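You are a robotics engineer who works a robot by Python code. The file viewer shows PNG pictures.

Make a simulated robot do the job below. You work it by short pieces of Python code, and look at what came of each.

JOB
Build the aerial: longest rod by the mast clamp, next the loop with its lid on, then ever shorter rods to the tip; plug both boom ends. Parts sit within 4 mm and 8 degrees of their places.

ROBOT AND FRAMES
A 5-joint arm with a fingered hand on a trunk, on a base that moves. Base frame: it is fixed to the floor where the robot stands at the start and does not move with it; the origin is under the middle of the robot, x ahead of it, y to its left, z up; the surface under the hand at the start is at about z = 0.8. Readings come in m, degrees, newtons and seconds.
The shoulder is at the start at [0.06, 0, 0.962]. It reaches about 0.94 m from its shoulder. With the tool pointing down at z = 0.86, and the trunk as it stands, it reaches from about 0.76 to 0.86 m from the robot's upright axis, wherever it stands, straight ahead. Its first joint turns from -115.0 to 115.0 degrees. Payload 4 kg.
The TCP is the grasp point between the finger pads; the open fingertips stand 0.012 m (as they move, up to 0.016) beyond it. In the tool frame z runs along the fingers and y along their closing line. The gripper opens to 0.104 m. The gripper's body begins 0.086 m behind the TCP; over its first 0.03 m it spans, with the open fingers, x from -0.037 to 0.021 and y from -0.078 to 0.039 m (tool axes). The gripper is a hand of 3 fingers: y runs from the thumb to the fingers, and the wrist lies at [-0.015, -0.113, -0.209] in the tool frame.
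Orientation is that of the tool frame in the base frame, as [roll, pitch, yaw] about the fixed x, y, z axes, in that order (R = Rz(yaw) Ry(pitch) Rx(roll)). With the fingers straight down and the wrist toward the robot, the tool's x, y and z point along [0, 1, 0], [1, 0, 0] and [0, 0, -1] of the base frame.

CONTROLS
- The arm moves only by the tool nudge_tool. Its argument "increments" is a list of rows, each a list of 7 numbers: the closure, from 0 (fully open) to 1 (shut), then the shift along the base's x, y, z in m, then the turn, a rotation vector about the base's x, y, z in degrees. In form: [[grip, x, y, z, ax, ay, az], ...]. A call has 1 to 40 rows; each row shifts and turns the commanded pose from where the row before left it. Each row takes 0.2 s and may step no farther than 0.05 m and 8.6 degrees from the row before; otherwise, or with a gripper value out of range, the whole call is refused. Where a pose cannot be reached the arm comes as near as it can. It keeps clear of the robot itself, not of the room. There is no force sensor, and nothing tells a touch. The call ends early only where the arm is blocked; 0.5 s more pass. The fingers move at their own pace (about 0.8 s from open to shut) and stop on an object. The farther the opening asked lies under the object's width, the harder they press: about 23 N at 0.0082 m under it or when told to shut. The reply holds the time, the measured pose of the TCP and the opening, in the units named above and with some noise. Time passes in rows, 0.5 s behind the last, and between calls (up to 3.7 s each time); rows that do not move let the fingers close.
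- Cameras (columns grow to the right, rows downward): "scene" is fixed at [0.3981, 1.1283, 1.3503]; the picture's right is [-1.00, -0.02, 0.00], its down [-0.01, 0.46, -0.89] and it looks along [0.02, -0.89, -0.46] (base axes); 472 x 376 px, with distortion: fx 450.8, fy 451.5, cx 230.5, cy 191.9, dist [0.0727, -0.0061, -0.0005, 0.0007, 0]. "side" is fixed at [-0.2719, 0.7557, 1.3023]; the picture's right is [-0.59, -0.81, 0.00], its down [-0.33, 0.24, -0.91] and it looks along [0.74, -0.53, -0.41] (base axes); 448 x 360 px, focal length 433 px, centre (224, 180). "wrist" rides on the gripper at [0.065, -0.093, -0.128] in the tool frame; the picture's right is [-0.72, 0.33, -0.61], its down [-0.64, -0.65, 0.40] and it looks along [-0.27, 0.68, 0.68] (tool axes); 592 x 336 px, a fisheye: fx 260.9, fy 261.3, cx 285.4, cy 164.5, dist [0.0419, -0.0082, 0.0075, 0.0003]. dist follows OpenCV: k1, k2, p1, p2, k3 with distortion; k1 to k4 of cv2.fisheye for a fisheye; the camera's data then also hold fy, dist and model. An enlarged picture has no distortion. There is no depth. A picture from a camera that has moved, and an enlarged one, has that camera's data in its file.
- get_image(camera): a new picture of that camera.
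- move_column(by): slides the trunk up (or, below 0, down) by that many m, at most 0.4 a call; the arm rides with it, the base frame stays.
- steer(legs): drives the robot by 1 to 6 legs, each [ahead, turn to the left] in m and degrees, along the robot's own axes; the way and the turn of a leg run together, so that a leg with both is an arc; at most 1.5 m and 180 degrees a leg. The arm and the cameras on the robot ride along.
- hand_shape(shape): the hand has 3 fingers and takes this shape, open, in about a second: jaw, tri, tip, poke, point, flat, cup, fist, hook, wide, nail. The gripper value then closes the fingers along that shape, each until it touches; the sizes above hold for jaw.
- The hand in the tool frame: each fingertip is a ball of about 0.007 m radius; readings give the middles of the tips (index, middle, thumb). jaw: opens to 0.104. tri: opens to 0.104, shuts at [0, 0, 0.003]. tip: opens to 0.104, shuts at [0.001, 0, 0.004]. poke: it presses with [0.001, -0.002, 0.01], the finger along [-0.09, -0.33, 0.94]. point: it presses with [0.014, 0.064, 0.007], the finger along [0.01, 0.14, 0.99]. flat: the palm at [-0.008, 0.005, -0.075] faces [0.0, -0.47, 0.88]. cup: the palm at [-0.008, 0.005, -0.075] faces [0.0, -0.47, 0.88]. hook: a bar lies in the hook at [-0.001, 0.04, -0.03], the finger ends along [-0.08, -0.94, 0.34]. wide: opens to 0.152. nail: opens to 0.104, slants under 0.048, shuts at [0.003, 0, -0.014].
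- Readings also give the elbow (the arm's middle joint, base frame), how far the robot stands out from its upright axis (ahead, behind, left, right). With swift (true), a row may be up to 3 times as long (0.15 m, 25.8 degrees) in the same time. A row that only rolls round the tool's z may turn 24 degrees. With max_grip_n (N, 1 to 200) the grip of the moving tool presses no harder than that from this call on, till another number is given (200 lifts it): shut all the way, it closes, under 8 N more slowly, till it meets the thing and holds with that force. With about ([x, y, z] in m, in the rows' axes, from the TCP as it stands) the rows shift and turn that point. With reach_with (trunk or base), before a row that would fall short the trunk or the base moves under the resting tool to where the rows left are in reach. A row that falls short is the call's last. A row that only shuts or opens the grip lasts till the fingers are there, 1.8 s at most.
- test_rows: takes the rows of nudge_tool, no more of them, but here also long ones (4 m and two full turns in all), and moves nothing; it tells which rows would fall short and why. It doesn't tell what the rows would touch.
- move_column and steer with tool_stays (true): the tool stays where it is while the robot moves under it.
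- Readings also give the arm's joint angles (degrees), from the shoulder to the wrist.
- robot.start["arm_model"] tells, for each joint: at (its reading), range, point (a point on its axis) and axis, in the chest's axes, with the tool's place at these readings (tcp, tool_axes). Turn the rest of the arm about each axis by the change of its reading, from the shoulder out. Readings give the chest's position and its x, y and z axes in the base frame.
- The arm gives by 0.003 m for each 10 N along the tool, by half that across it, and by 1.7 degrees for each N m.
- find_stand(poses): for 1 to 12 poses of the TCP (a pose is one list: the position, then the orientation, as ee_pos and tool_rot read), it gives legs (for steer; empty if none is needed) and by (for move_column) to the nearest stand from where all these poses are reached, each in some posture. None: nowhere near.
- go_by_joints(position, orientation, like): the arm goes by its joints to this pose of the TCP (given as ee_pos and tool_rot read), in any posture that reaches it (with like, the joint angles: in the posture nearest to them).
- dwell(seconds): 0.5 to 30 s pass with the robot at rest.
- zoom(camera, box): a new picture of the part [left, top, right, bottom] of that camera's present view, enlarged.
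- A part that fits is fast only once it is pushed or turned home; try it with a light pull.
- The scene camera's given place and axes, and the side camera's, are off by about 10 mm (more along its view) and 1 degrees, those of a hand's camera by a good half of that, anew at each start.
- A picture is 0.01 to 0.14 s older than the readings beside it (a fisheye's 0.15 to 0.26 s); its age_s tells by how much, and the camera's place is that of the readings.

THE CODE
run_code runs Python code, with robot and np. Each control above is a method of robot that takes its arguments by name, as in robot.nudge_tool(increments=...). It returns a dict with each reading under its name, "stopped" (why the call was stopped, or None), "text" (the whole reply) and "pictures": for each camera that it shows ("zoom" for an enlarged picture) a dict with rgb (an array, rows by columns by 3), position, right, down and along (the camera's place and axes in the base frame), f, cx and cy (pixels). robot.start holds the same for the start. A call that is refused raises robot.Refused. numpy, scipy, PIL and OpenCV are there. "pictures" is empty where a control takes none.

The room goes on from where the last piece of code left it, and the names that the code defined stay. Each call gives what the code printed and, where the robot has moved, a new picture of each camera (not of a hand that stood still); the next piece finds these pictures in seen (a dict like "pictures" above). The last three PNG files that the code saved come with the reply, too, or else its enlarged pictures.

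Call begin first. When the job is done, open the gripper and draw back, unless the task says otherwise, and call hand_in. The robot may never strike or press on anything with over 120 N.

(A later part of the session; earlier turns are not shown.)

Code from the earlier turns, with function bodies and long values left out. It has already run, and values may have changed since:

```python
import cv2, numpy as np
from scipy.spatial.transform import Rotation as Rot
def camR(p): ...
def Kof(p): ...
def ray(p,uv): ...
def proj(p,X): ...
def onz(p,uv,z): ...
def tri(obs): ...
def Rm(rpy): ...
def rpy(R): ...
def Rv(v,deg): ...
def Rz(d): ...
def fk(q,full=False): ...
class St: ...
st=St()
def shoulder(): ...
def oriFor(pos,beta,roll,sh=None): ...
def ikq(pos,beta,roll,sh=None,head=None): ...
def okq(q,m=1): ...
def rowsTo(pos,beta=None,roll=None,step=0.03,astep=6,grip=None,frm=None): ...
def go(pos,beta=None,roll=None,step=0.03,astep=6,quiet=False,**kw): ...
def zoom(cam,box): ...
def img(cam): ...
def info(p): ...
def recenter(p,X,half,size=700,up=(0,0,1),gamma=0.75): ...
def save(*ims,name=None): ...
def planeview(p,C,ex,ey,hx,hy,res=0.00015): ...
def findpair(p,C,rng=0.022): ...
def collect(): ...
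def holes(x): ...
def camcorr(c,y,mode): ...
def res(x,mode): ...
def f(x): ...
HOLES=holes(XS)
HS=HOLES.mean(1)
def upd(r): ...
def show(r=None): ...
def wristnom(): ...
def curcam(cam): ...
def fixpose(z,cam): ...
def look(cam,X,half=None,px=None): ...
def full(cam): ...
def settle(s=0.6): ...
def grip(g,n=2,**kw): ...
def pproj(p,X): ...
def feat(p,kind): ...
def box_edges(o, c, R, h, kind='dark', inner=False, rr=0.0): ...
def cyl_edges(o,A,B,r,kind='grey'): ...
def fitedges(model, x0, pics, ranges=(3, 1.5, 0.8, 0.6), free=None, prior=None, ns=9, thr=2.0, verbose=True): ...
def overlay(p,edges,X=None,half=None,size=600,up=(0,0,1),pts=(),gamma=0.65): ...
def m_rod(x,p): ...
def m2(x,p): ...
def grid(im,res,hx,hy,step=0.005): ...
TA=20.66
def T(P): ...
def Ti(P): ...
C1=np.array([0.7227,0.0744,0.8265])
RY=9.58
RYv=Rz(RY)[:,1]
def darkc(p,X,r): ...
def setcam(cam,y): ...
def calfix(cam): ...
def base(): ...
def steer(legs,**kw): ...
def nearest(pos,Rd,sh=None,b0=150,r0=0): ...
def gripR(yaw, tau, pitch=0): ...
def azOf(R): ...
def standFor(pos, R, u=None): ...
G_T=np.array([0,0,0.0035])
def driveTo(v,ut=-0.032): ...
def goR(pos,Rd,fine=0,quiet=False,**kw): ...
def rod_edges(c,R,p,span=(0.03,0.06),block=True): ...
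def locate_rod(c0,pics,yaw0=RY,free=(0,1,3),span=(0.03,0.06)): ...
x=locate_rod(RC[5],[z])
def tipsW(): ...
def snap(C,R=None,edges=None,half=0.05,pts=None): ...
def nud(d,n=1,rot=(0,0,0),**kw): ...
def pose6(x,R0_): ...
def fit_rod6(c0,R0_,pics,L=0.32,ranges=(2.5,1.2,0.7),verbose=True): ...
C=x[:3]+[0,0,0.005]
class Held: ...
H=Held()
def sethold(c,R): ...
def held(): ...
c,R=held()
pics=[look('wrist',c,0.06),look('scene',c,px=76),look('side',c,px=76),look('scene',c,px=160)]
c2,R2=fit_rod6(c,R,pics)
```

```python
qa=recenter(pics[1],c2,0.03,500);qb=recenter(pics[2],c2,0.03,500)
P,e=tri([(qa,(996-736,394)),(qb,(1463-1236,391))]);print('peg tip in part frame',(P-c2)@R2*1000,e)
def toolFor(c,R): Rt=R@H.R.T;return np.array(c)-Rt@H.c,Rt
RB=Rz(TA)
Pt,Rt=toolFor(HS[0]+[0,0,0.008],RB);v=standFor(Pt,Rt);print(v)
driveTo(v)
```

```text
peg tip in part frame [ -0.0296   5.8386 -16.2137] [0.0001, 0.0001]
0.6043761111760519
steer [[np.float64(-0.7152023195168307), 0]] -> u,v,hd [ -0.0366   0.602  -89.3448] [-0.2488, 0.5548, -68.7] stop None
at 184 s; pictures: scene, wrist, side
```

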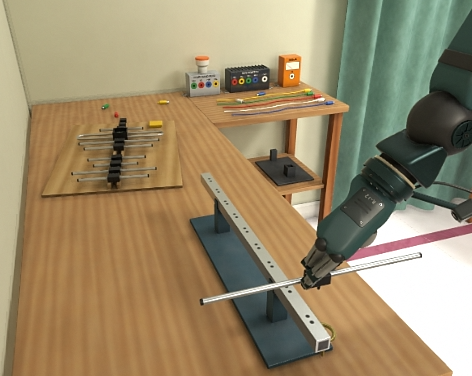

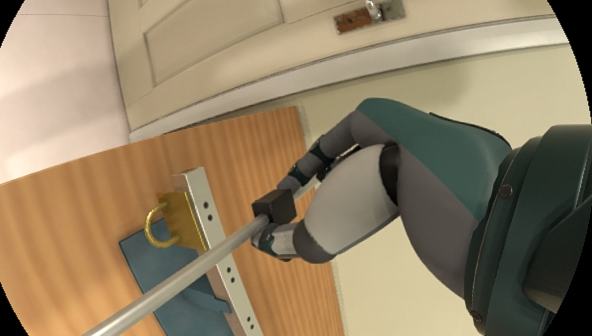

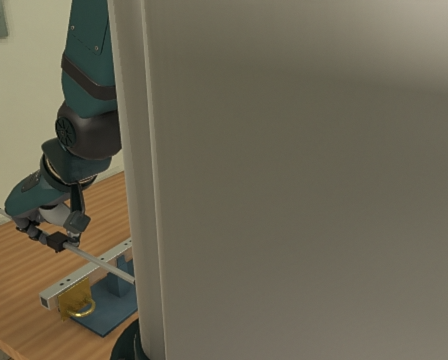

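```python
ZB=HS[0][2]
def cam_offset(stations,verbose=True):
    # shift of the wrist camera (world) that puts the seen holes on their known places
    A=np.eye(3)/1.0**2;b=np.zeros(3);got=[]
    for k in stations:
        uv=proj(wristnom(),HS[k])[0]
        if not(50<uv[0]<540 and 12<uv[1]<324): continue
        z=look('wrist',HS[k],px=100);pr=findpair(z,HS[k],0.012)
        if pr is None: continue
        got.append(k)
        for s in(0,1):
            d=ray(z,pr[s])[0];M=np.eye(3)-np.outer(d,d);A+=M/0.25**2;b+=M@(HOLES[k,s]-z['position'])*1000/0.25**2
    o=np.linalg.solve(A,b)/1000
    if verbose: print('holes seen',got,'cam offset mm (table frame)',T(o*1000).round(2))
    return o,got
def shifted(p,o): q=dict(p);q['position']=p['position']+o;return q
def peg_edges(c,R,p,sp=0.006):
    o=np.array(p['position']);return [e for s in(-1,1) for e in cyl_edges(o,c+R@[0,s*sp,-0.011],c+R@[0,s*sp,-0.0145],0.0019,'dark')]
def report(c,R,j,zc=0.008):
    pg=c+R@[0,0,-0.016]
    print('part-target uvz mm',(T(c-HS[j])*1000-[0,0,zc*1000]).round(2),'pegs uv',(T(pg-HS[j])*1000)[:2].round(2),'rot about u,v,z',np.degrees(T(Rot.from_matrix(R@RB.T).as_rotvec())).round(2))
def pegpts(c,R): return [c+R@[0,s*0.006,-0.016] for s in(-1,1)]
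def measure(j,L,cams=('scene','side'),pic=True,off=None):
    o=cam_offset([k for k in(j-1,j,j+1,j+2) if 0<=k<9])[0] if off is None else off
    c,R=held();c=c+o
    pics=[shifted(look('wrist',c,0.06),o)]+[look(cam,c,px=76) for cam in cams]+[look('scene',c,half=L/2+0.01)]
    c2,R2=fit_rod6(c,R,pics,L);print('vs held',(T(c2-c)*1000).round(2));report(c2,R2,j)
    if pic:
        X=(c2+HS[j])/2;pp=pegpts(c2,R2)
        save(*[overlay(p,rod_edges(c2,R2,p),X,0.035,560,pts=pp+list(HOLES[j])) for p in pics[:-1]])
    return c2,R2,o
Pt,Rt=toolFor(HS[0]+[0,0,0.030],RB)
goR(Pt+[0,0,0.02],Rt,step=0.015);goR(Pt,Rt,step=0.01);settle(1)
c,R,o=measure(0,0.32)
```

```text
at [0.3008 0.6463 0.9467] err mm [-0.3  0.1  0.4] ee-fk [-0.8  0.6  1. ] rot err [ 0.22 -0.19  0.08] q [-85.8  37.8 118.9 -20.2 -37.9] gap 0.0282 
at [0.3014 0.6467 0.9266] err mm [0.4 0.5 0.3] ee-fk [-0.6 -0.5  0. ] rot err [0.14 0.32 0.01] q [-85.8  40.9 117.7 -21.6 -37.8] gap 0.0282 
holes seen [0, 1] cam offset mm (table frame) [-2.    0.43  0.71]
fit n 249 inl 203 rms 0.18
vs held [ 0.88 -0.25 -0.29]
part-target uvz mm [-0.56  0.53 22.74] pegs uv [-0.54  0.6 ] rot about u,v,z [ 0.26 -0.05 -0.6 ]
at 187 s; pictures: scene, wrist, side, v020.png
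```

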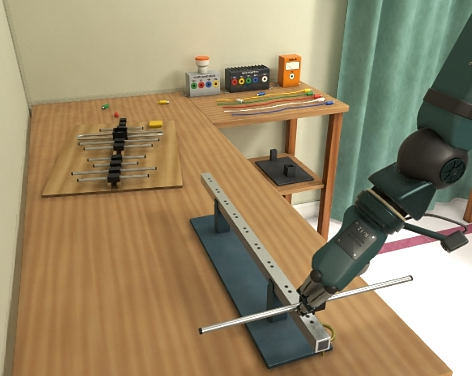

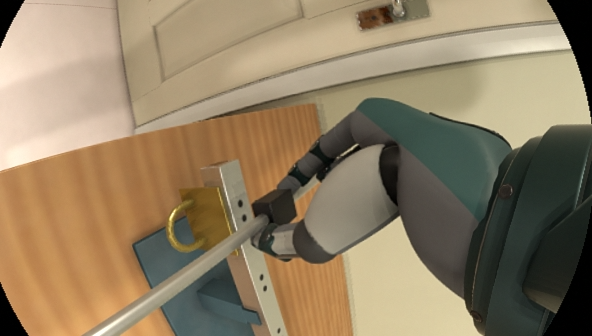

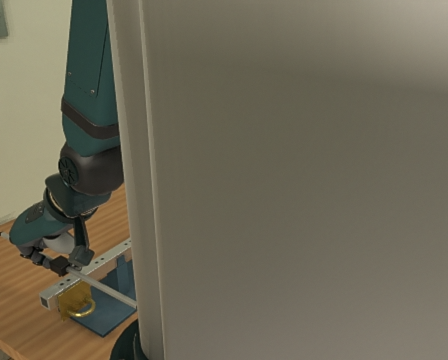

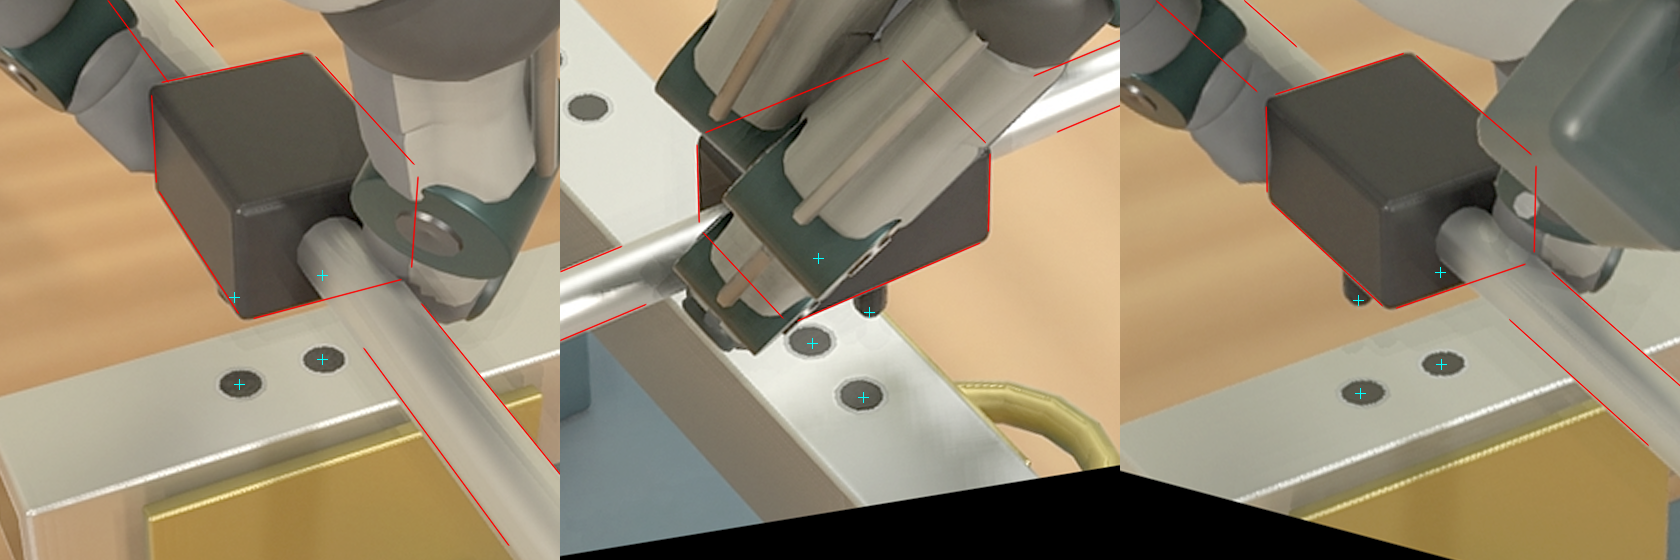

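```python
def correct(c,R,j,zc,rot=True,step=0.005):
    ct=HS[j]+[0,0,zc];dR=RB@R.T if rot else np.eye(3)
    Rd=dR@st.R;b,ro,e=nearest(st.pos,Rd,b0=st.beta,r0=st.roll);Rn=oriFor(st.pos,b,ro)[0];dR=Rn@st.R.T
    pg=c+R@[0,0,-0.012];tgt=ct+[0,0,-0.012]
    go(tgt-dR@(pg-st.pos),b,ro,step=step,quiet=True);settle(0.8)
sethold(c-o,R)
correct(c,R,0,0.019);show()
c,R,o=measure(0,0.32)
```

```text
t 188.9 fk [0.3023 0.6455 0.9152] ee [0.3026, 0.6454, 0.9143] rot [-178.9, 25.0, 137.4] gap 0.0282 q [-85.7  42.7 117.  -22.5 -38.5] b 137.2 chest [-0.2468  0.5508  1.2087] hd -68.70 stop None
holes seen [1] cam offset mm (table frame) [-0.73 -0.32 -0.48]
fit n 239 inl 196 rms 0.16
vs held [-0.99  0.82  0.73]
part-target uvz mm [ 0.1  -0.83 10.83] pegs uv [-0.25 -1.37] rot about u,v,z [-1.95  1.22 -1.14]
at 189 s; pictures: scene, wrist, side, v021.png
```

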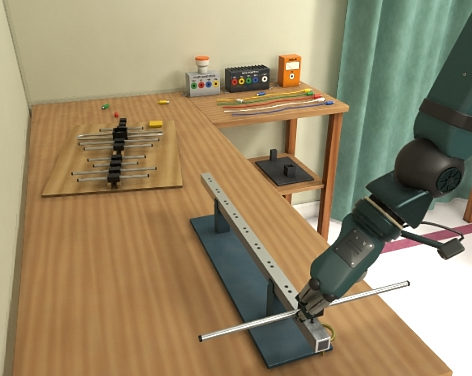

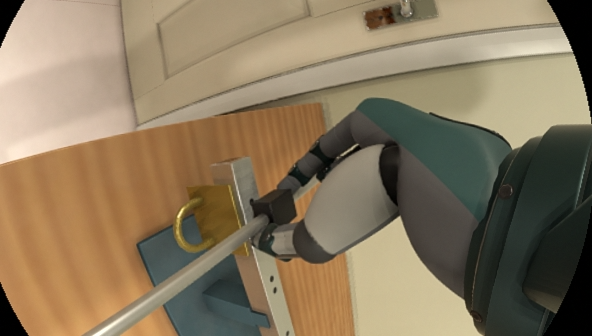

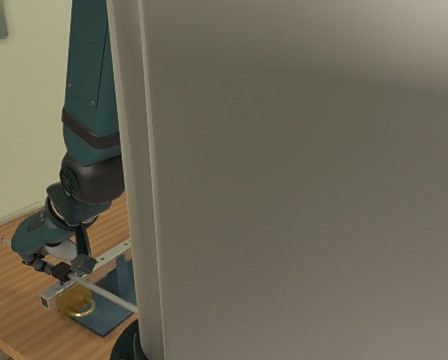

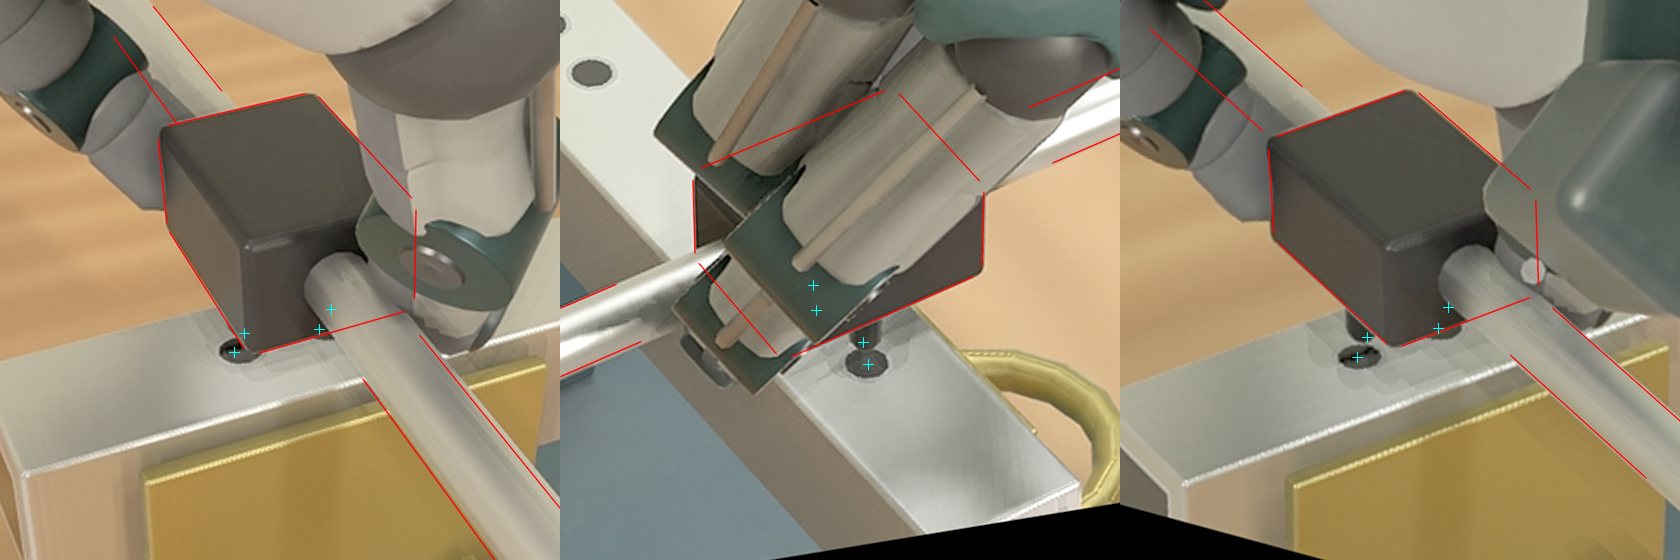

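```python
def view3(X,half=0.035,cams=('wrist','scene','side'),pts=(),size=560):
    ps=[look(cam,X,half*1.3) if cam=='wrist' else look(cam,X,px=76) for cam in cams]
    save(*[overlay(p,[],X,half,size,pts=pts) for p in ps]);return ps
nud([0,0,-0.006],4);settle(0.8);show();print(st.tips*1000)
ps=view3(HS[0]+[0,0,0.008])
```

```text
t 190.8 fk [0.302  0.6465 0.9087] ee [0.3028, 0.6464, 0.9084] rot [-178.9, 25.0, 137.4] gap 0.0282 q [-85.8  43.7 116.7 -23.2 -38.5] b 137.2 chest [-0.2468  0.5508  1.2087] hd -68.70 stop None
[[  0.5  20.3   3.6]
 [ -9.4  -3.  -58.2]
 [  0.8 -23.8   3.3]]
at 191 s; pictures: scene, wrist, side, v022.png
```

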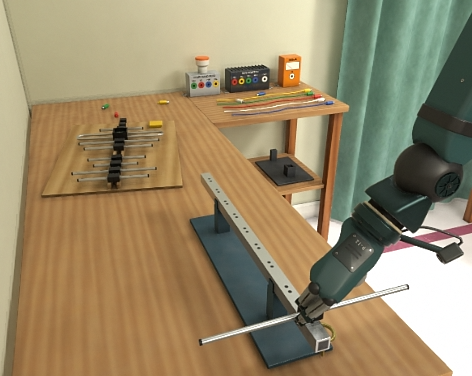

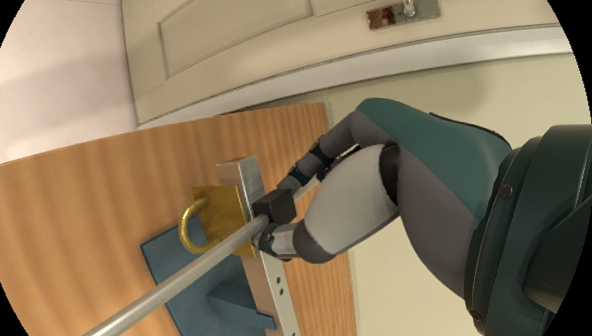

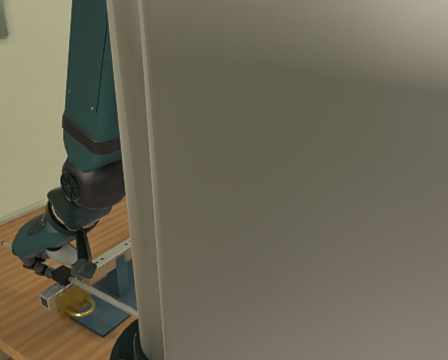

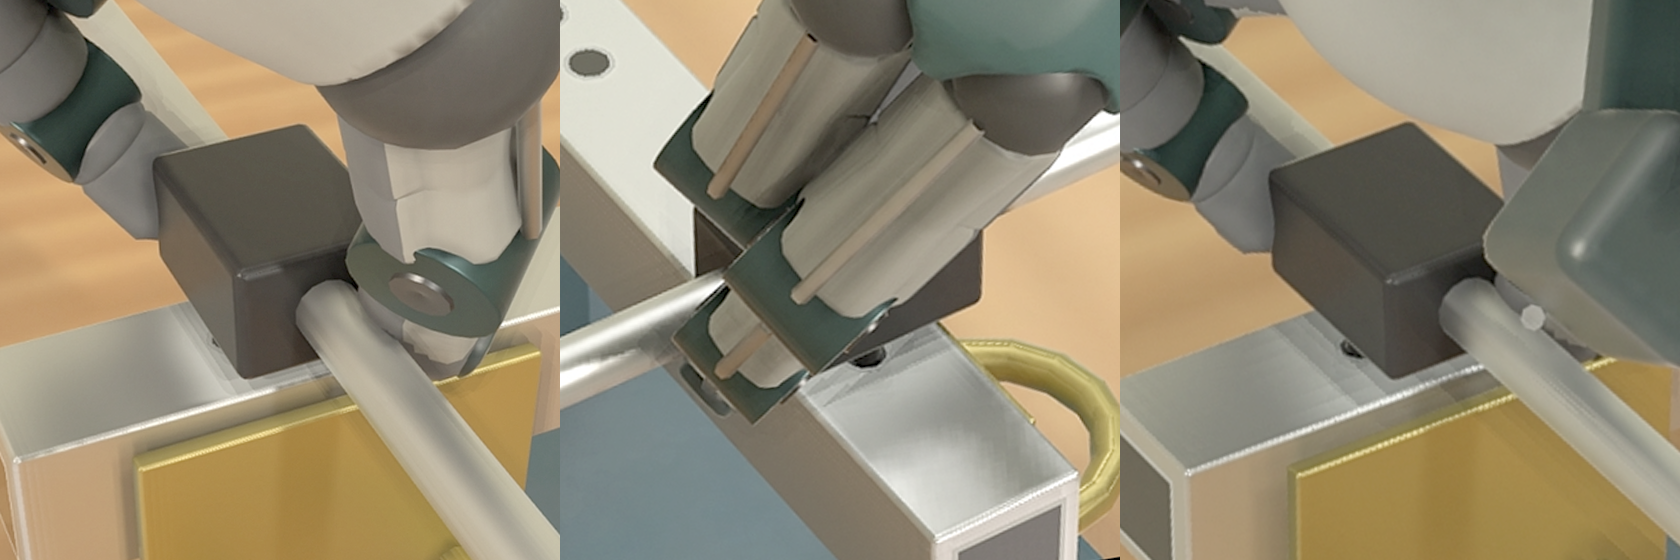

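```python
def blockfit(j,L,cams=('scene','side'),c0=None,verbose=False):
    # height and place of a block near its seat, orientation held at nominal
    c0=HS[j]+[0,0,0.009] if c0 is None else c0
    o=cam_offset([k for k in(j+1,j+2,j+3) if k<9],False)[0]
    pics=[shifted(look('wrist',c0,0.06),o)]+[look(cam,c0,px=76) for cam in cams]
    m=lambda x,p:box_edges(np.array(p['position']),x[:3],RB,np.array([0.0148,0.0108,0.0078]),rr=0.001)
    x=fitedges(m,c0,pics,ranges=(2.5,1.2,0.7),verbose=verbose);return x,pics
c=HS[0]+[0,0,0.0125]
for i in range(4):
    if i: nud([0,0,-0.002],2);settle(0.6)
    c,pics=blockfit(0,0.32,c0=c-[0,0,0.001]);print(i,'z fk %.4f ee %.4f'%(st.pos[2],st.ee[2]),'block',(T(c-HS[0])*1000).round(2),st.r['finger_gap'],st.tips[[0,2]].ravel()*1000,st.r['stopped'])
save(*[overlay(p,box_edges(np.array(p['position']),c,RB,np.array([0.0148,0.0108,0.0078]),rr=0.001),c,0.035,560) for p in pics])
```

```text
0 z fk 0.9087 ee 0.9084 block [ 0.02 -0.57 12.44] 0.0282 [  0.5  20.3   3.6   0.8 -23.8   3.3] None
1 z fk 0.9065 ee 0.9076 block [-0.16 -0.27 10.65] 0.0281 [  0.5  20.3   3.6   0.8 -23.8   3.3] None
2 z fk 0.9040 ee 0.9047 block [ 0.09 -0.64  8.4 ] 0.0283 [  0.5  20.3   3.6   0.8 -23.8   3.3] None
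3 z fk 0.9031 ee 0.9032 block [ 0.16 -0.63  7.56] 0.0283 [  0.5  20.3   3.6   0.8 -23.8   3.3] None
at 195 s; pictures: scene, wrist, side, v023.png
```

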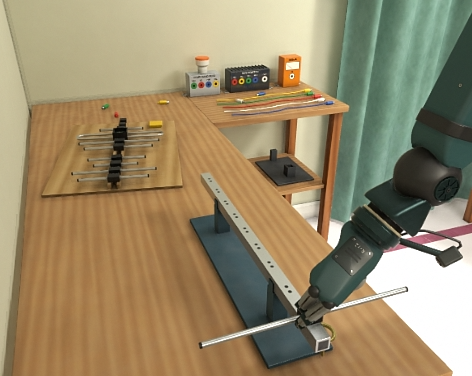

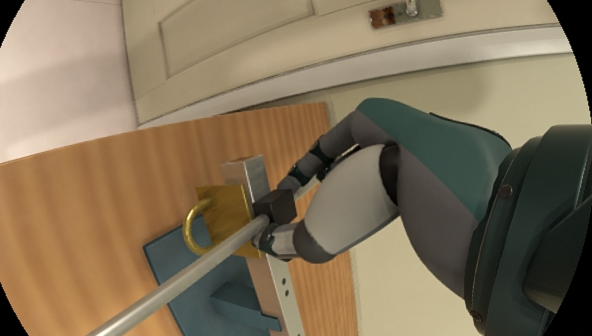

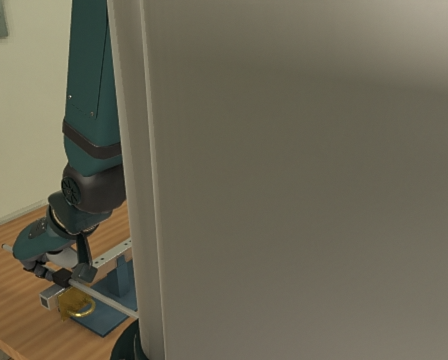

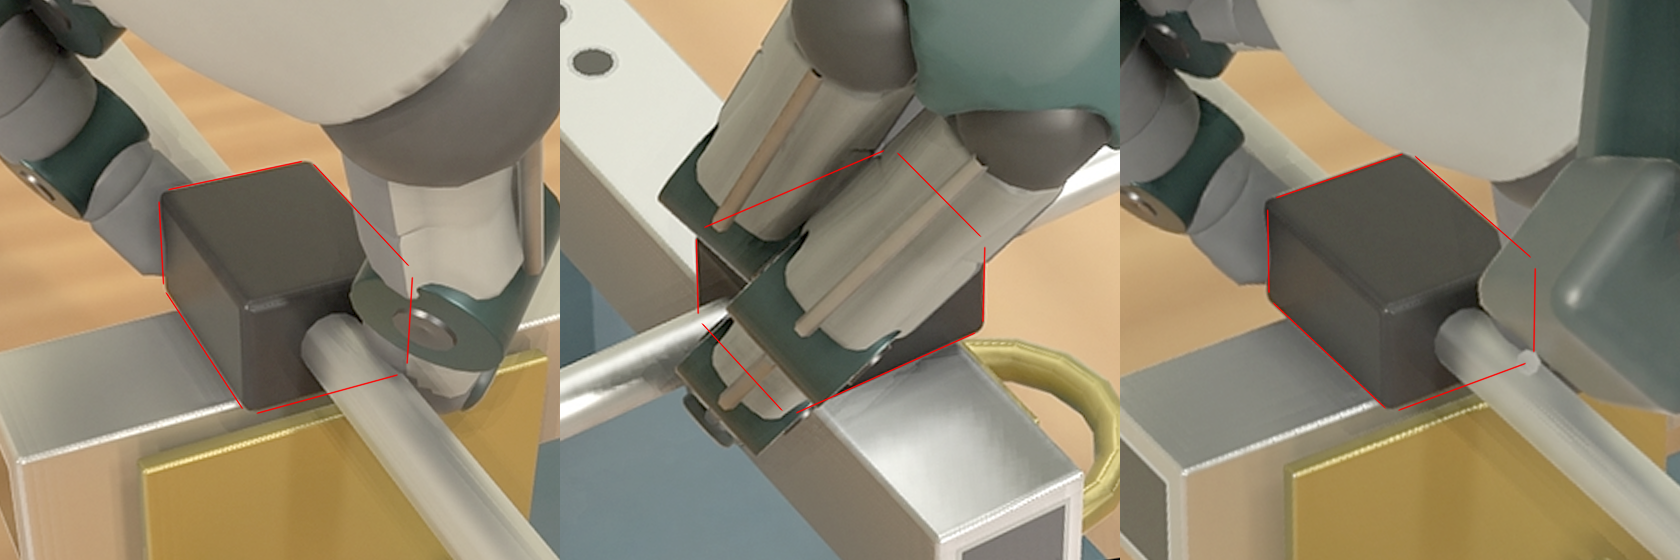

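```python
def stat(tag,j=0,L=0.32):
    global c
    c,pics=blockfit(j,L,c0=HS[j]+[0,0,0.0085]);print(tag,'z fk %.4f ee %.4f'%(st.pos[2],st.ee[2]),'block',(T(c-HS[j])*1000).round(2),st.r['finger_gap'],st.tips[[0,2]].ravel()*1000,st.r['stopped']);return pics
nud([0,0,-0.003],3);settle(0.6);stat('push')
nud([0,0,0.004],3);settle(0.6);stat('neutral')
nud([0,0,0.002],2);settle(0.6);pics=stat('pull2')
save(*[overlay(p,[],c,0.035,560) for p in pics])
```

```text
push z fk 0.9030 ee 0.9028 block [-0.08 -0.61  7.93] 0.0279 [ -0.2  19.9   3.4   1.  -23.8   3. ] None
neutral z fk 0.9042 ee 0.9034 block [-0.05 -0.56  8.  ] 0.0278 [  1.1  19.4   4.4   1.  -23.8   3. ] None
pull2 z fk 0.9050 ee 0.9048 block [-0.04 -0.52  8.04] 0.0275 [  1.1  19.4   4.4   1.  -23.8   3. ] None
at 198 s; pictures: scene, wrist, side, v024.png
```

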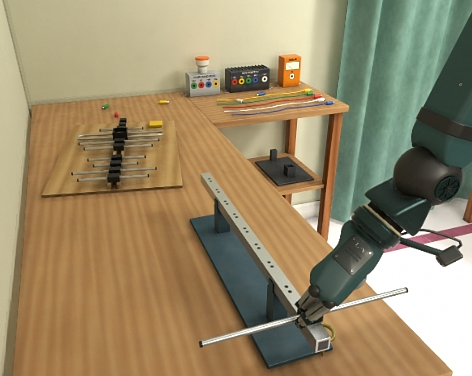

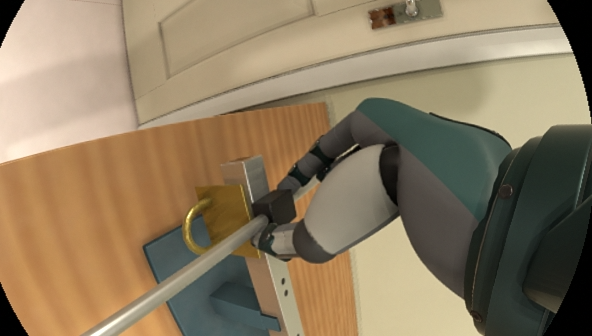

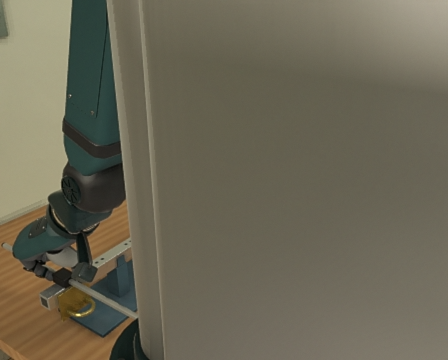

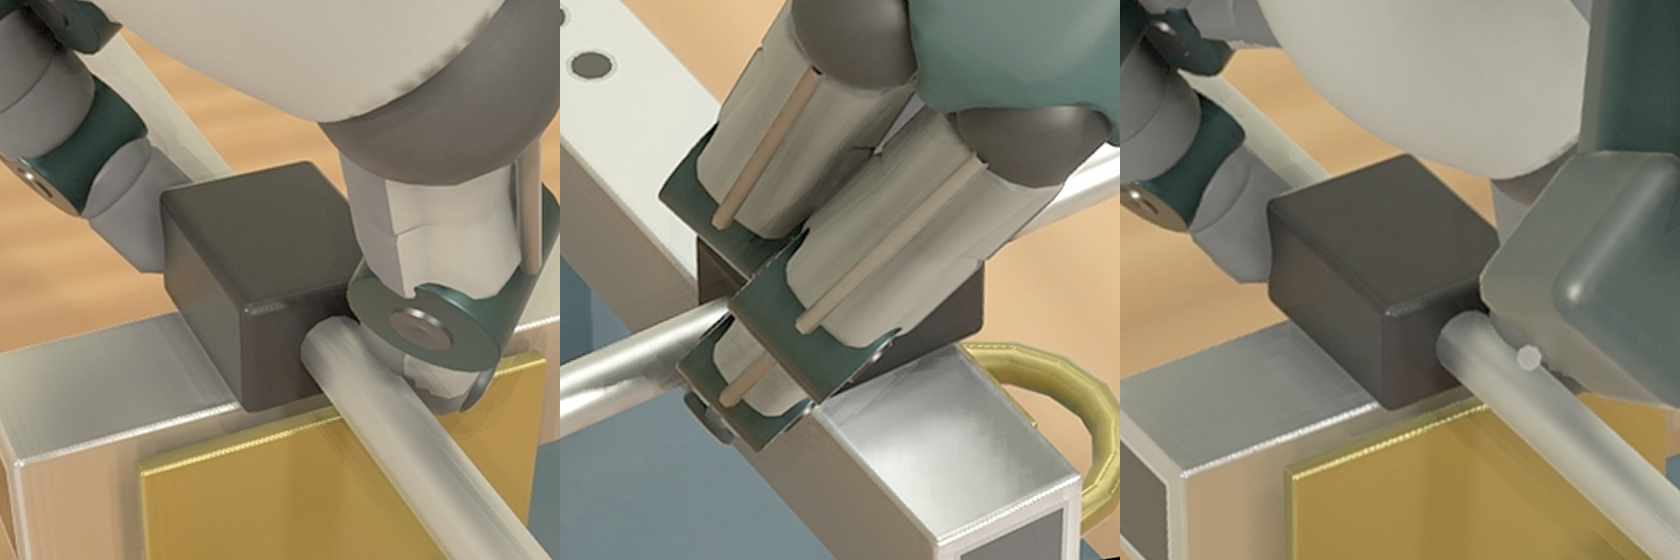

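```python
nud([0,0,0.0015],2);settle(0.6);pics=stat('pull3.5')
if c[2]-ZB<0.0087:
    nud([0,0,-0.004],3);settle(0.4);stat('back')
    grip(0.5,2);nud([0,0,0.05],5);settle(0.5);pics=stat('released')
save(*[overlay(p,[],c,0.035,560) for p in pics])
```

```text
pull3.5 z fk 0.9048 ee 0.9052 block [-0.05 -0.53  8.04] 0.0273 [  1.6  18.8   4.4   1.  -23.8   3. ] None
Traceback (most recent call last):
  File "code38", line 4, in <module>
    nud([0,0,-0.004],3);settle(0.4);stat('back')
                        ~~~~~~^^^^^
  File "code14", line 35, in settle
    def settle(s=0.6): return upd(robot.dwell(seconds=s))
                                  ~~~~~~~~~~~^^^^^^^^^^^
Refused: 0.4 is not a number from 0.5 to 30
at 200 s; pictures: scene, wrist, side, 371_zoom.png, 372_zoom.png, 373_zoom.png
```

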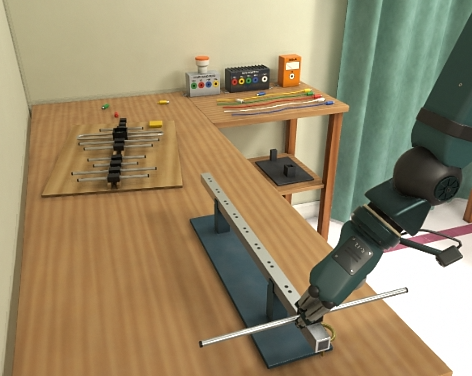

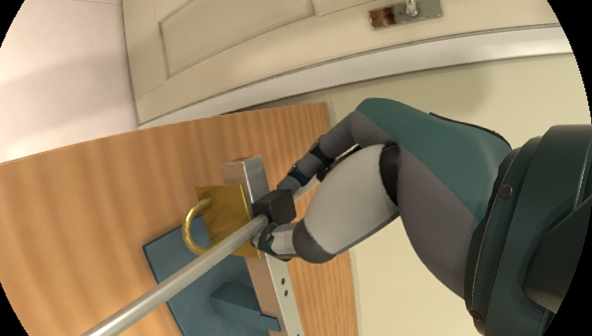

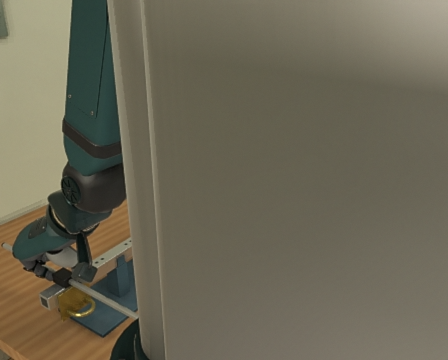

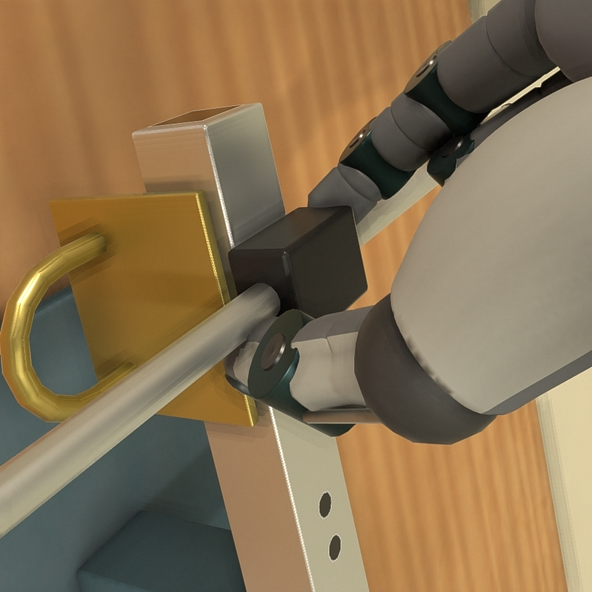

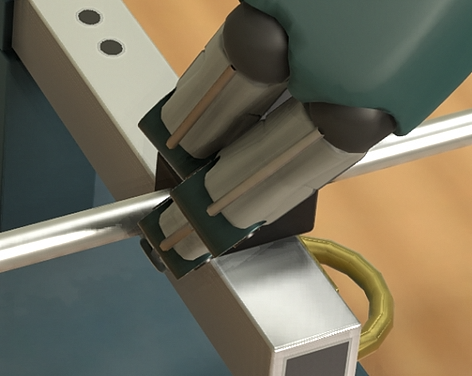

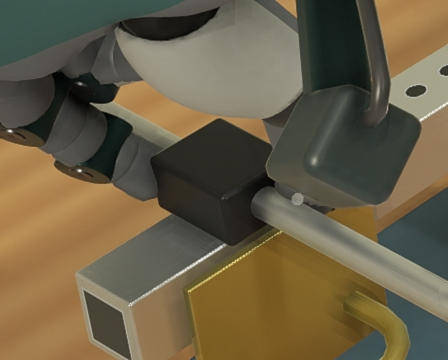

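```python
grip(0.5,2);nud([0,0,0.06],6);settle(0.5);pics=stat('released')
save(*[overlay(p,[],c,0.035,560) for p in pics])
```

```text
grip 0.5 gap 0.0535 tips [[0.0003, 0.0348, 0.0038], [-0.0097, -0.0045, -0.0474], [0.0003, -0.0342, 0.0028]]
released z fk 0.9641 ee 0.9643 block [-0.01 -0.5   8.05] 0.0534 [  0.3  34.8   3.8   0.3 -34.2   2.8] None
at 204 s; pictures: scene, wrist, side, v025.png
```

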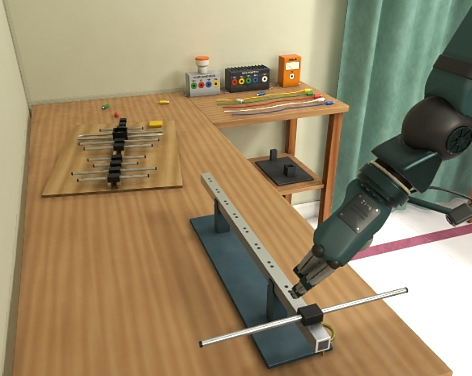

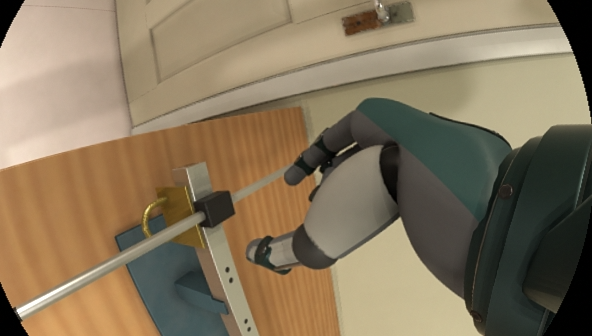

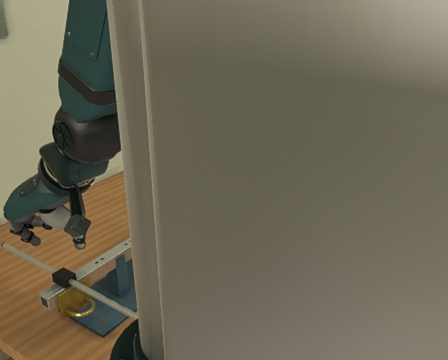

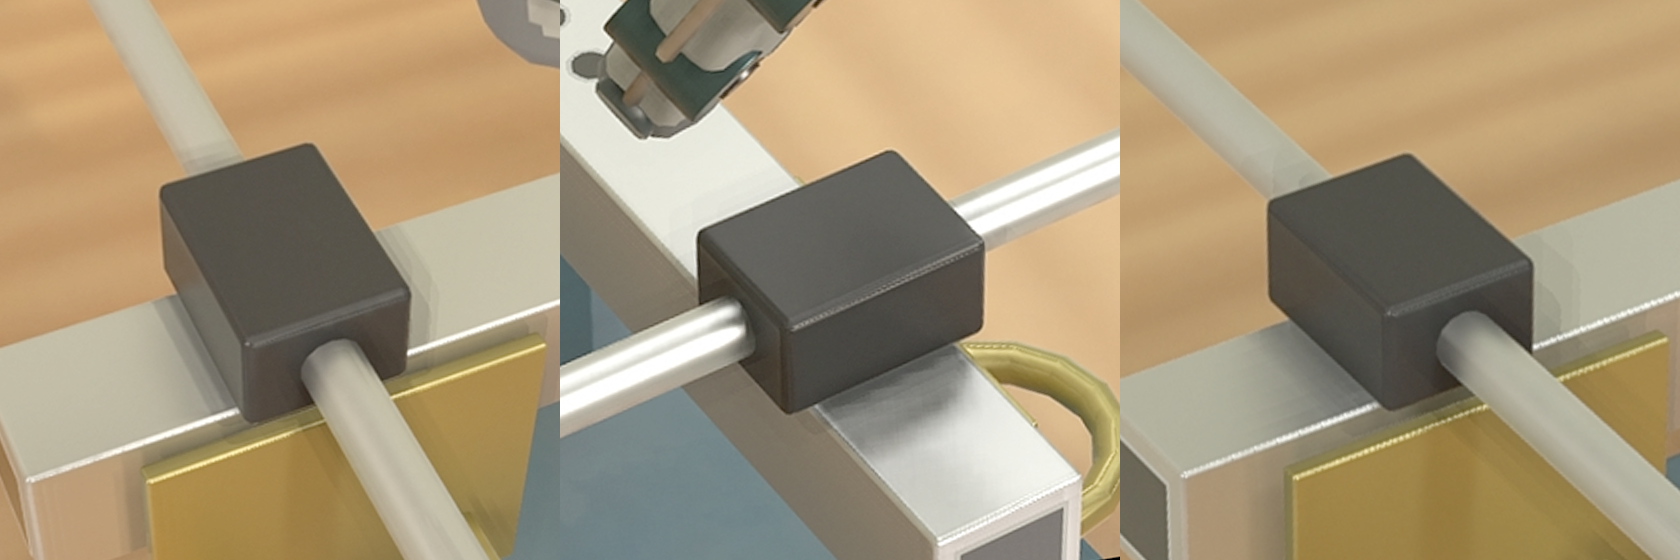

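```python
CL=C1-RYv*0.3076
Rg=gripR(RY,5);v=standFor(CL,Rg);print(v,azOf(Rg)-RY)
go(st.pos+[0,0,0.03],quiet=True)
driveTo(v)
upd(robot.hand_shape(shape='tri'));st.grip=0;grip(0.35,1)
goR(CL+[-0.04,0,0.15],Rg)
goR(CL+[0,0,0.07],Rg);settle()
LP=[look('wrist',CL+[0,0,0.005],0.06),look('scene',CL,px=76),look('side',CL,px=76)]
def m_box(x,p): return box_edges(np.array(p['position']),x[:3],Rz(x[3]),x[4:7]/2,rr=0.0005)
xl=np.r_[CL+[0,0,0.005],RY,0.044,0.044,0.026]
save(*[overlay(p,m_box(xl,p),CL,0.05,600) for p in LP])
```

```text
-0.22078967264810817 -6.600972046809257
steer [[np.float64(0.8234859075242627), 0]] -> u,v,hd [ -0.0305  -0.225  -89.8672] [0.0484, -0.2247, -69.5] stop None
grip 0.35 gap 0.0686 tips [[0.0084, 0.041, 0.0037], [-0.009, 0.0394, 0.0038], [0.0005, -0.039, 0.004]]
at [ 0.7339 -0.2292  0.9756] err mm [-0.  -0.3 -0.9] ee-fk [-0.9  0.8  1.7] rot err [ 0.21  0.11 -0.06] q [-72.4  47.4  87.8   7.6  -7.9] gap 0.0691 
at [ 0.7727 -0.2283  0.8961] err mm [-1.2  0.6 -0.4] ee-fk [ 1.1 -0.   0.6] rot err [ 0.15  0.21 -0.08] q [-72.3  62.   73.9   7.   -8. ] gap 0.0692
at 215 s; pictures: scene, wrist, side, v026.png
```

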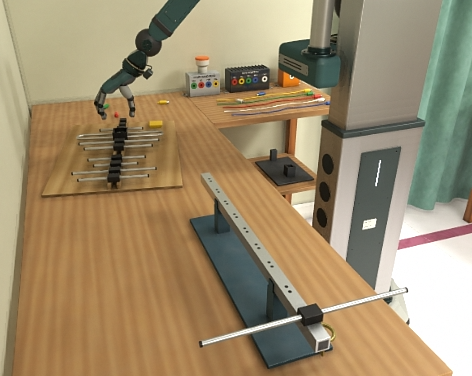

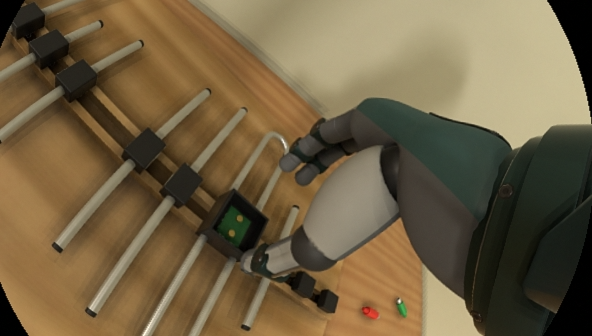

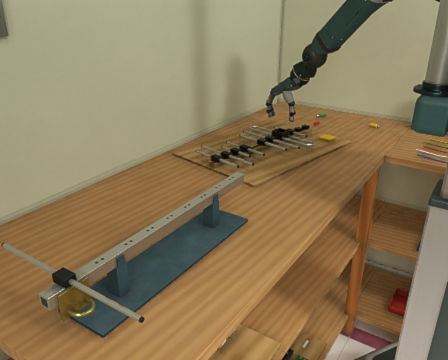

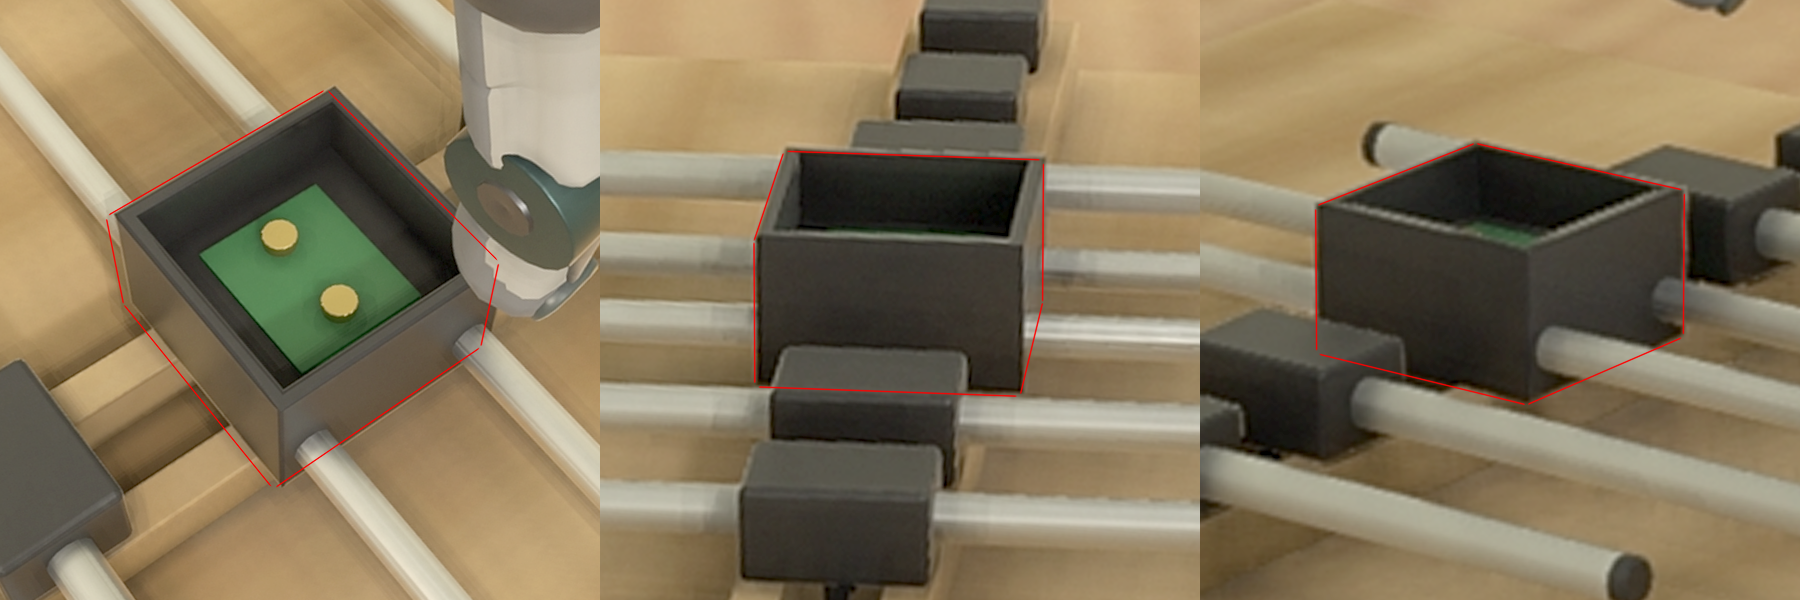

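```python
xl=fitedges(m_box,xl,LP[:1],free=(0,1,3),ranges=(2.5,1.2,0.7));print(xl)
x2=fitedges(m_box,xl,LP[1:],free=(0,1,2),ranges=(2.5,1.2,0.7));print(x2)
Pg=xl[:3]+[0,0,0.005]-Rg@G_T
goR(Pg+[0,0,0.025],Rg,step=0.012);goR(Pg,Rg,fine=1,step=0.006)
print((tipsW()-xl[:3])@Rz(RY)*1000)
grip(1.0,1,max_grip_n=6);settle(0.6);grip(1.0,2,max_grip_n=14)
nud([0,0,0.005],2);settle(1.0);show();print(st.tips*1000)
HB=np.array([0.022,0.022,0.013])
def loop_edges(c,R,p):
    o=np.array(p['position']);E=box_edges(o,c,R,HB-0.0001,rr=0.0003)
    for s in(-1,1):
        for t in(-1,1): E+=cyl_edges(o,c+R@[s*0.04,t*0.016,-0.005],c+R@[s*0.11,t*0.016,-0.005],0.0033)
    return E
def fit6(edges,c0,R0_,pics,ranges=(2.5,1.2,0.7),wr=0.3,wt=30,verbose=True):
    def m(x,p):
        c,R=pose6(x,R0_);return edges(c,R,p)
    x=fitedges(m,np.r_[c0,0,0,0],pics,ranges=ranges,prior=lambda x:np.r_[(x[:3]-c0)*wt,x[3:]*wr],verbose=verbose);return pose6(x,R0_)
C=xl[:3]+[0,0,0.005]
pics=[look('wrist',C,0.07),look('scene',C,px=76),look('side',C,px=76)]
c,R=fit6(lambda c,R,p:box_edges(np.array(p['position']),c,R,HB-0.0001,rr=0.0003),C,Rz(xl[3]),pics[:1],wr=0.1,wt=200);print(c,rpy(R));sethold(c,R)
save(*[overlay(p,loop_edges(c,R,p),c,0.05,600,pts=tipsW()) for p in pics])
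```

```text
fit n 45 inl 45 rms 0.08
[ 0.7738 -0.2304  0.8315  9.476   0.044   0.044   0.026 ]
fit n 82 inl 70 rms 0.16
[ 0.7735 -0.2287  0.8318  9.476   0.044   0.044   0.026 ]
at [ 0.7747 -0.2298  0.8656] err mm [1.  0.3 0.6] ee-fk [-0.2  0.3 -0.3] rot err [-0.27  0.09  0.38] q [-72.2  66.1  71.4   5.3  -8.7] gap 0.0692 
at [ 0.775  -0.2307  0.8415] err mm [ 1.3 -0.5  1.5] ee-fk [ 0.2  1.5 -0.8] rot err [ 0.04  0.01 -0.12] q [-72.1  69.3  69.5   3.9  -8.2] gap 0.0692 
[[ 41.9004   7.7234   5.638 ]
 [-41.1178  -0.8994   7.2105]]
grip 1.0 gap 0.0396 tips [[0.0093, 0.0256, 0.004], [-0.0095, 0.0257, 0.0041], [0.0001, -0.0304, 0.0029]]
grip 1.0 gap 0.0385 tips [[0.0077, 0.0242, 0.0037], [-0.0091, 0.0241, 0.0043], [0.0001, -0.0304, 0.0029]]
t 223.8 fk [ 0.7752 -0.2319  0.8455] ee [0.7757, -0.231, 0.8459] rot [-179.9, 5.0, 99.4] gap 0.0382 q [-72.   68.8  69.7   4.3  -8.2] b 142.8 chest [ 0.0497 -0.2203  1.2085] hd -69.19 stop None
[[  7.7  24.2   3.7]
 [ -9.1  24.1   4.3]
 [  0.1 -30.4   2.9]]
fit n 33 inl 33 rms 0.12
[ 0.7737 -0.2323  0.837 ] [-0.617   0.7212  7.6259]
at 224 s; pictures: scene, wrist, side, v027.png
```

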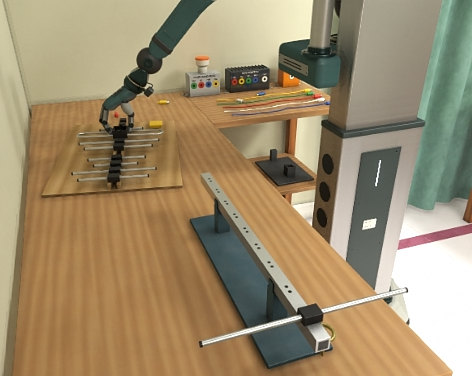

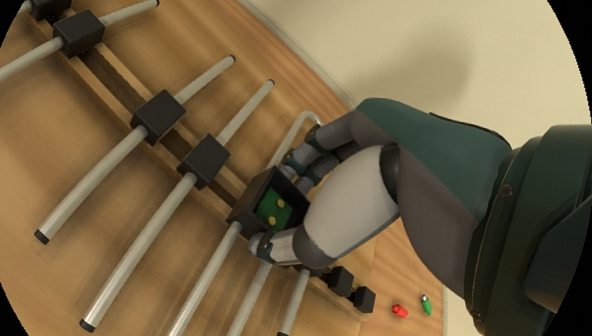

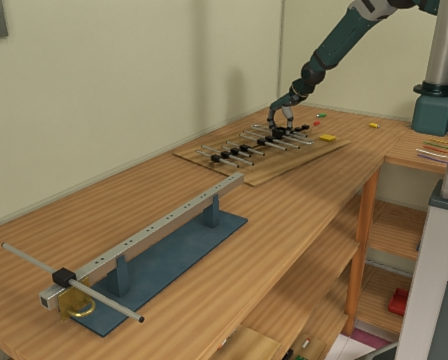

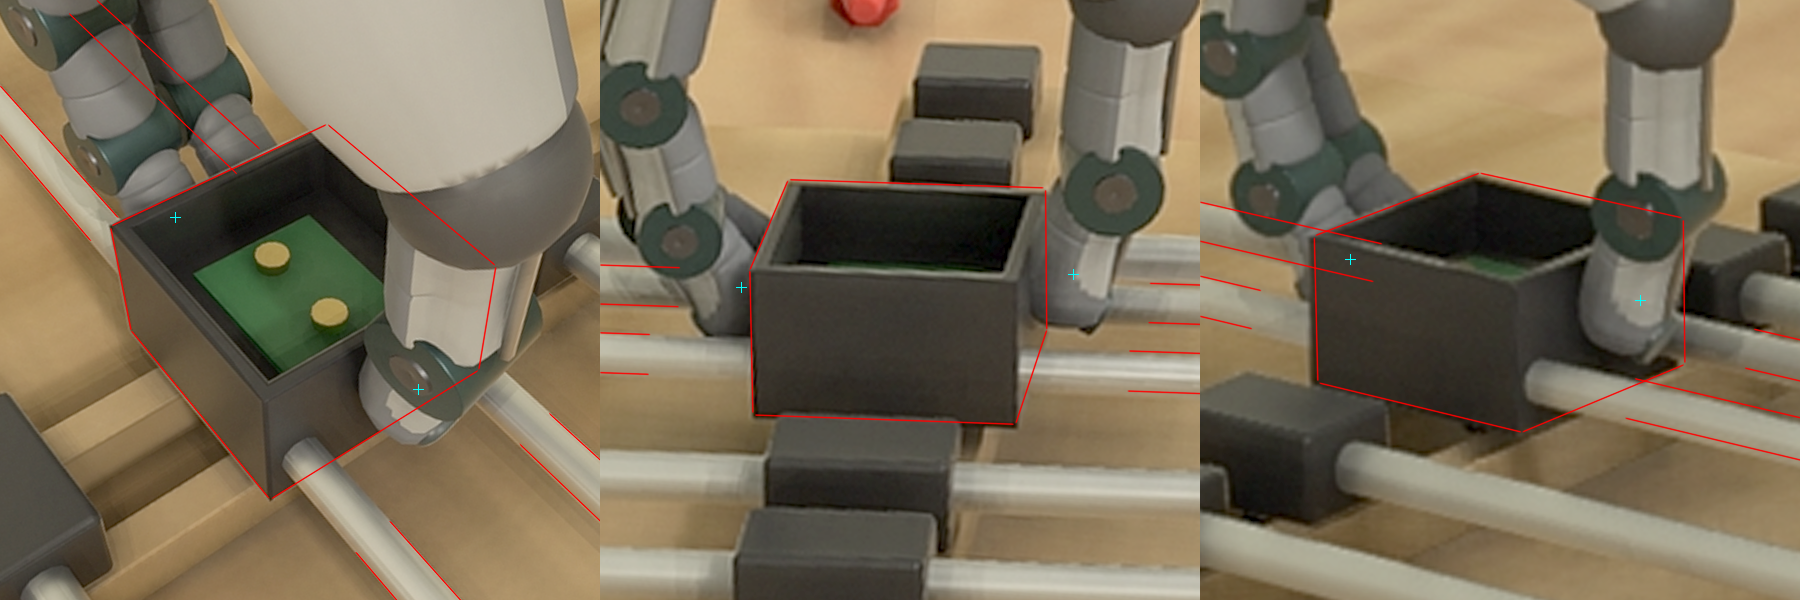

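```python
nud([0,0,0.03],5);go(st.pos+[0,0,0.11],step=0.02,quiet=True)
a_=np.radians(azOf(st.R)-TA);sh=T(shoulder())
go(Ti([0.509,sh[1]+0.54*np.tan(np.radians(-6)),0.985]),step=0.02,astep=3);settle(1.0)
c,R=held()
pics=[look('wrist',c,0.07),look('scene',c,px=76),look('side',c,px=76)]
bx=lambda c,R,p:box_edges(np.array(p['position']),c,R,HB-0.0001,rr=0.0003)
c1,R1=fit6(bx,c,R,pics[:1],wr=0.1,wt=200);print((c1-c)*1000,rpy(R),rpy(R1))
c2,R2=fit6(bx,c,R,pics[1:],wr=0.1,wt=30);print((c2-c)*1000,rpy(R2))
pp=[c2+R2@[0,s*0.006,-0.021] for s in(-1,1)]
save(overlay(pics[0],loop_edges(c1,R1,pics[0]),c,0.05,600),*[overlay(p,loop_edges(c2,R2,p),c,0.04,600,pts=pp) for p in pics[1:]])
Pt,Rt=toolFor(HS[1]+[0,0,0.013],RB);v=standFor(Pt,Rt);print(v)
driveTo(v)
```

```text
t 229.5 fk [ 0.5968 -0.1409  0.9863] ee [0.5961, -0.1405, 0.9859] rot [-179.8, 5.1, 110.1] gap 0.0372 q [-82.6  31.8 116.2  -5.2  -8.4] b 142.8 chest [ 0.0497 -0.2203  1.2084] hd -69.19 stop None
  err mm [ 0.4401 -1.924   1.2965] deg [-0.1071 -0.1158 -0.0304]
fit n 31 inl 31 rms 0.10
[-0.3266  0.0812  0.1816] [-0.6654  0.8264 18.405 ] [-0.5262  0.5294 18.4411]
fit n 85 inl 72 rms 0.12
[-0.7005  0.4457 -0.1612] [-0.6209  0.1896 18.6642]
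0.5161646096319614
steer [[np.float64(-0.7398119648146831), 0]] -> u,v,hd [ -0.031    0.5227 -90.0014] [-0.2157, 0.4798, -69.7] stop None
at 235 s; pictures: scene, wrist, side, v028.png
```

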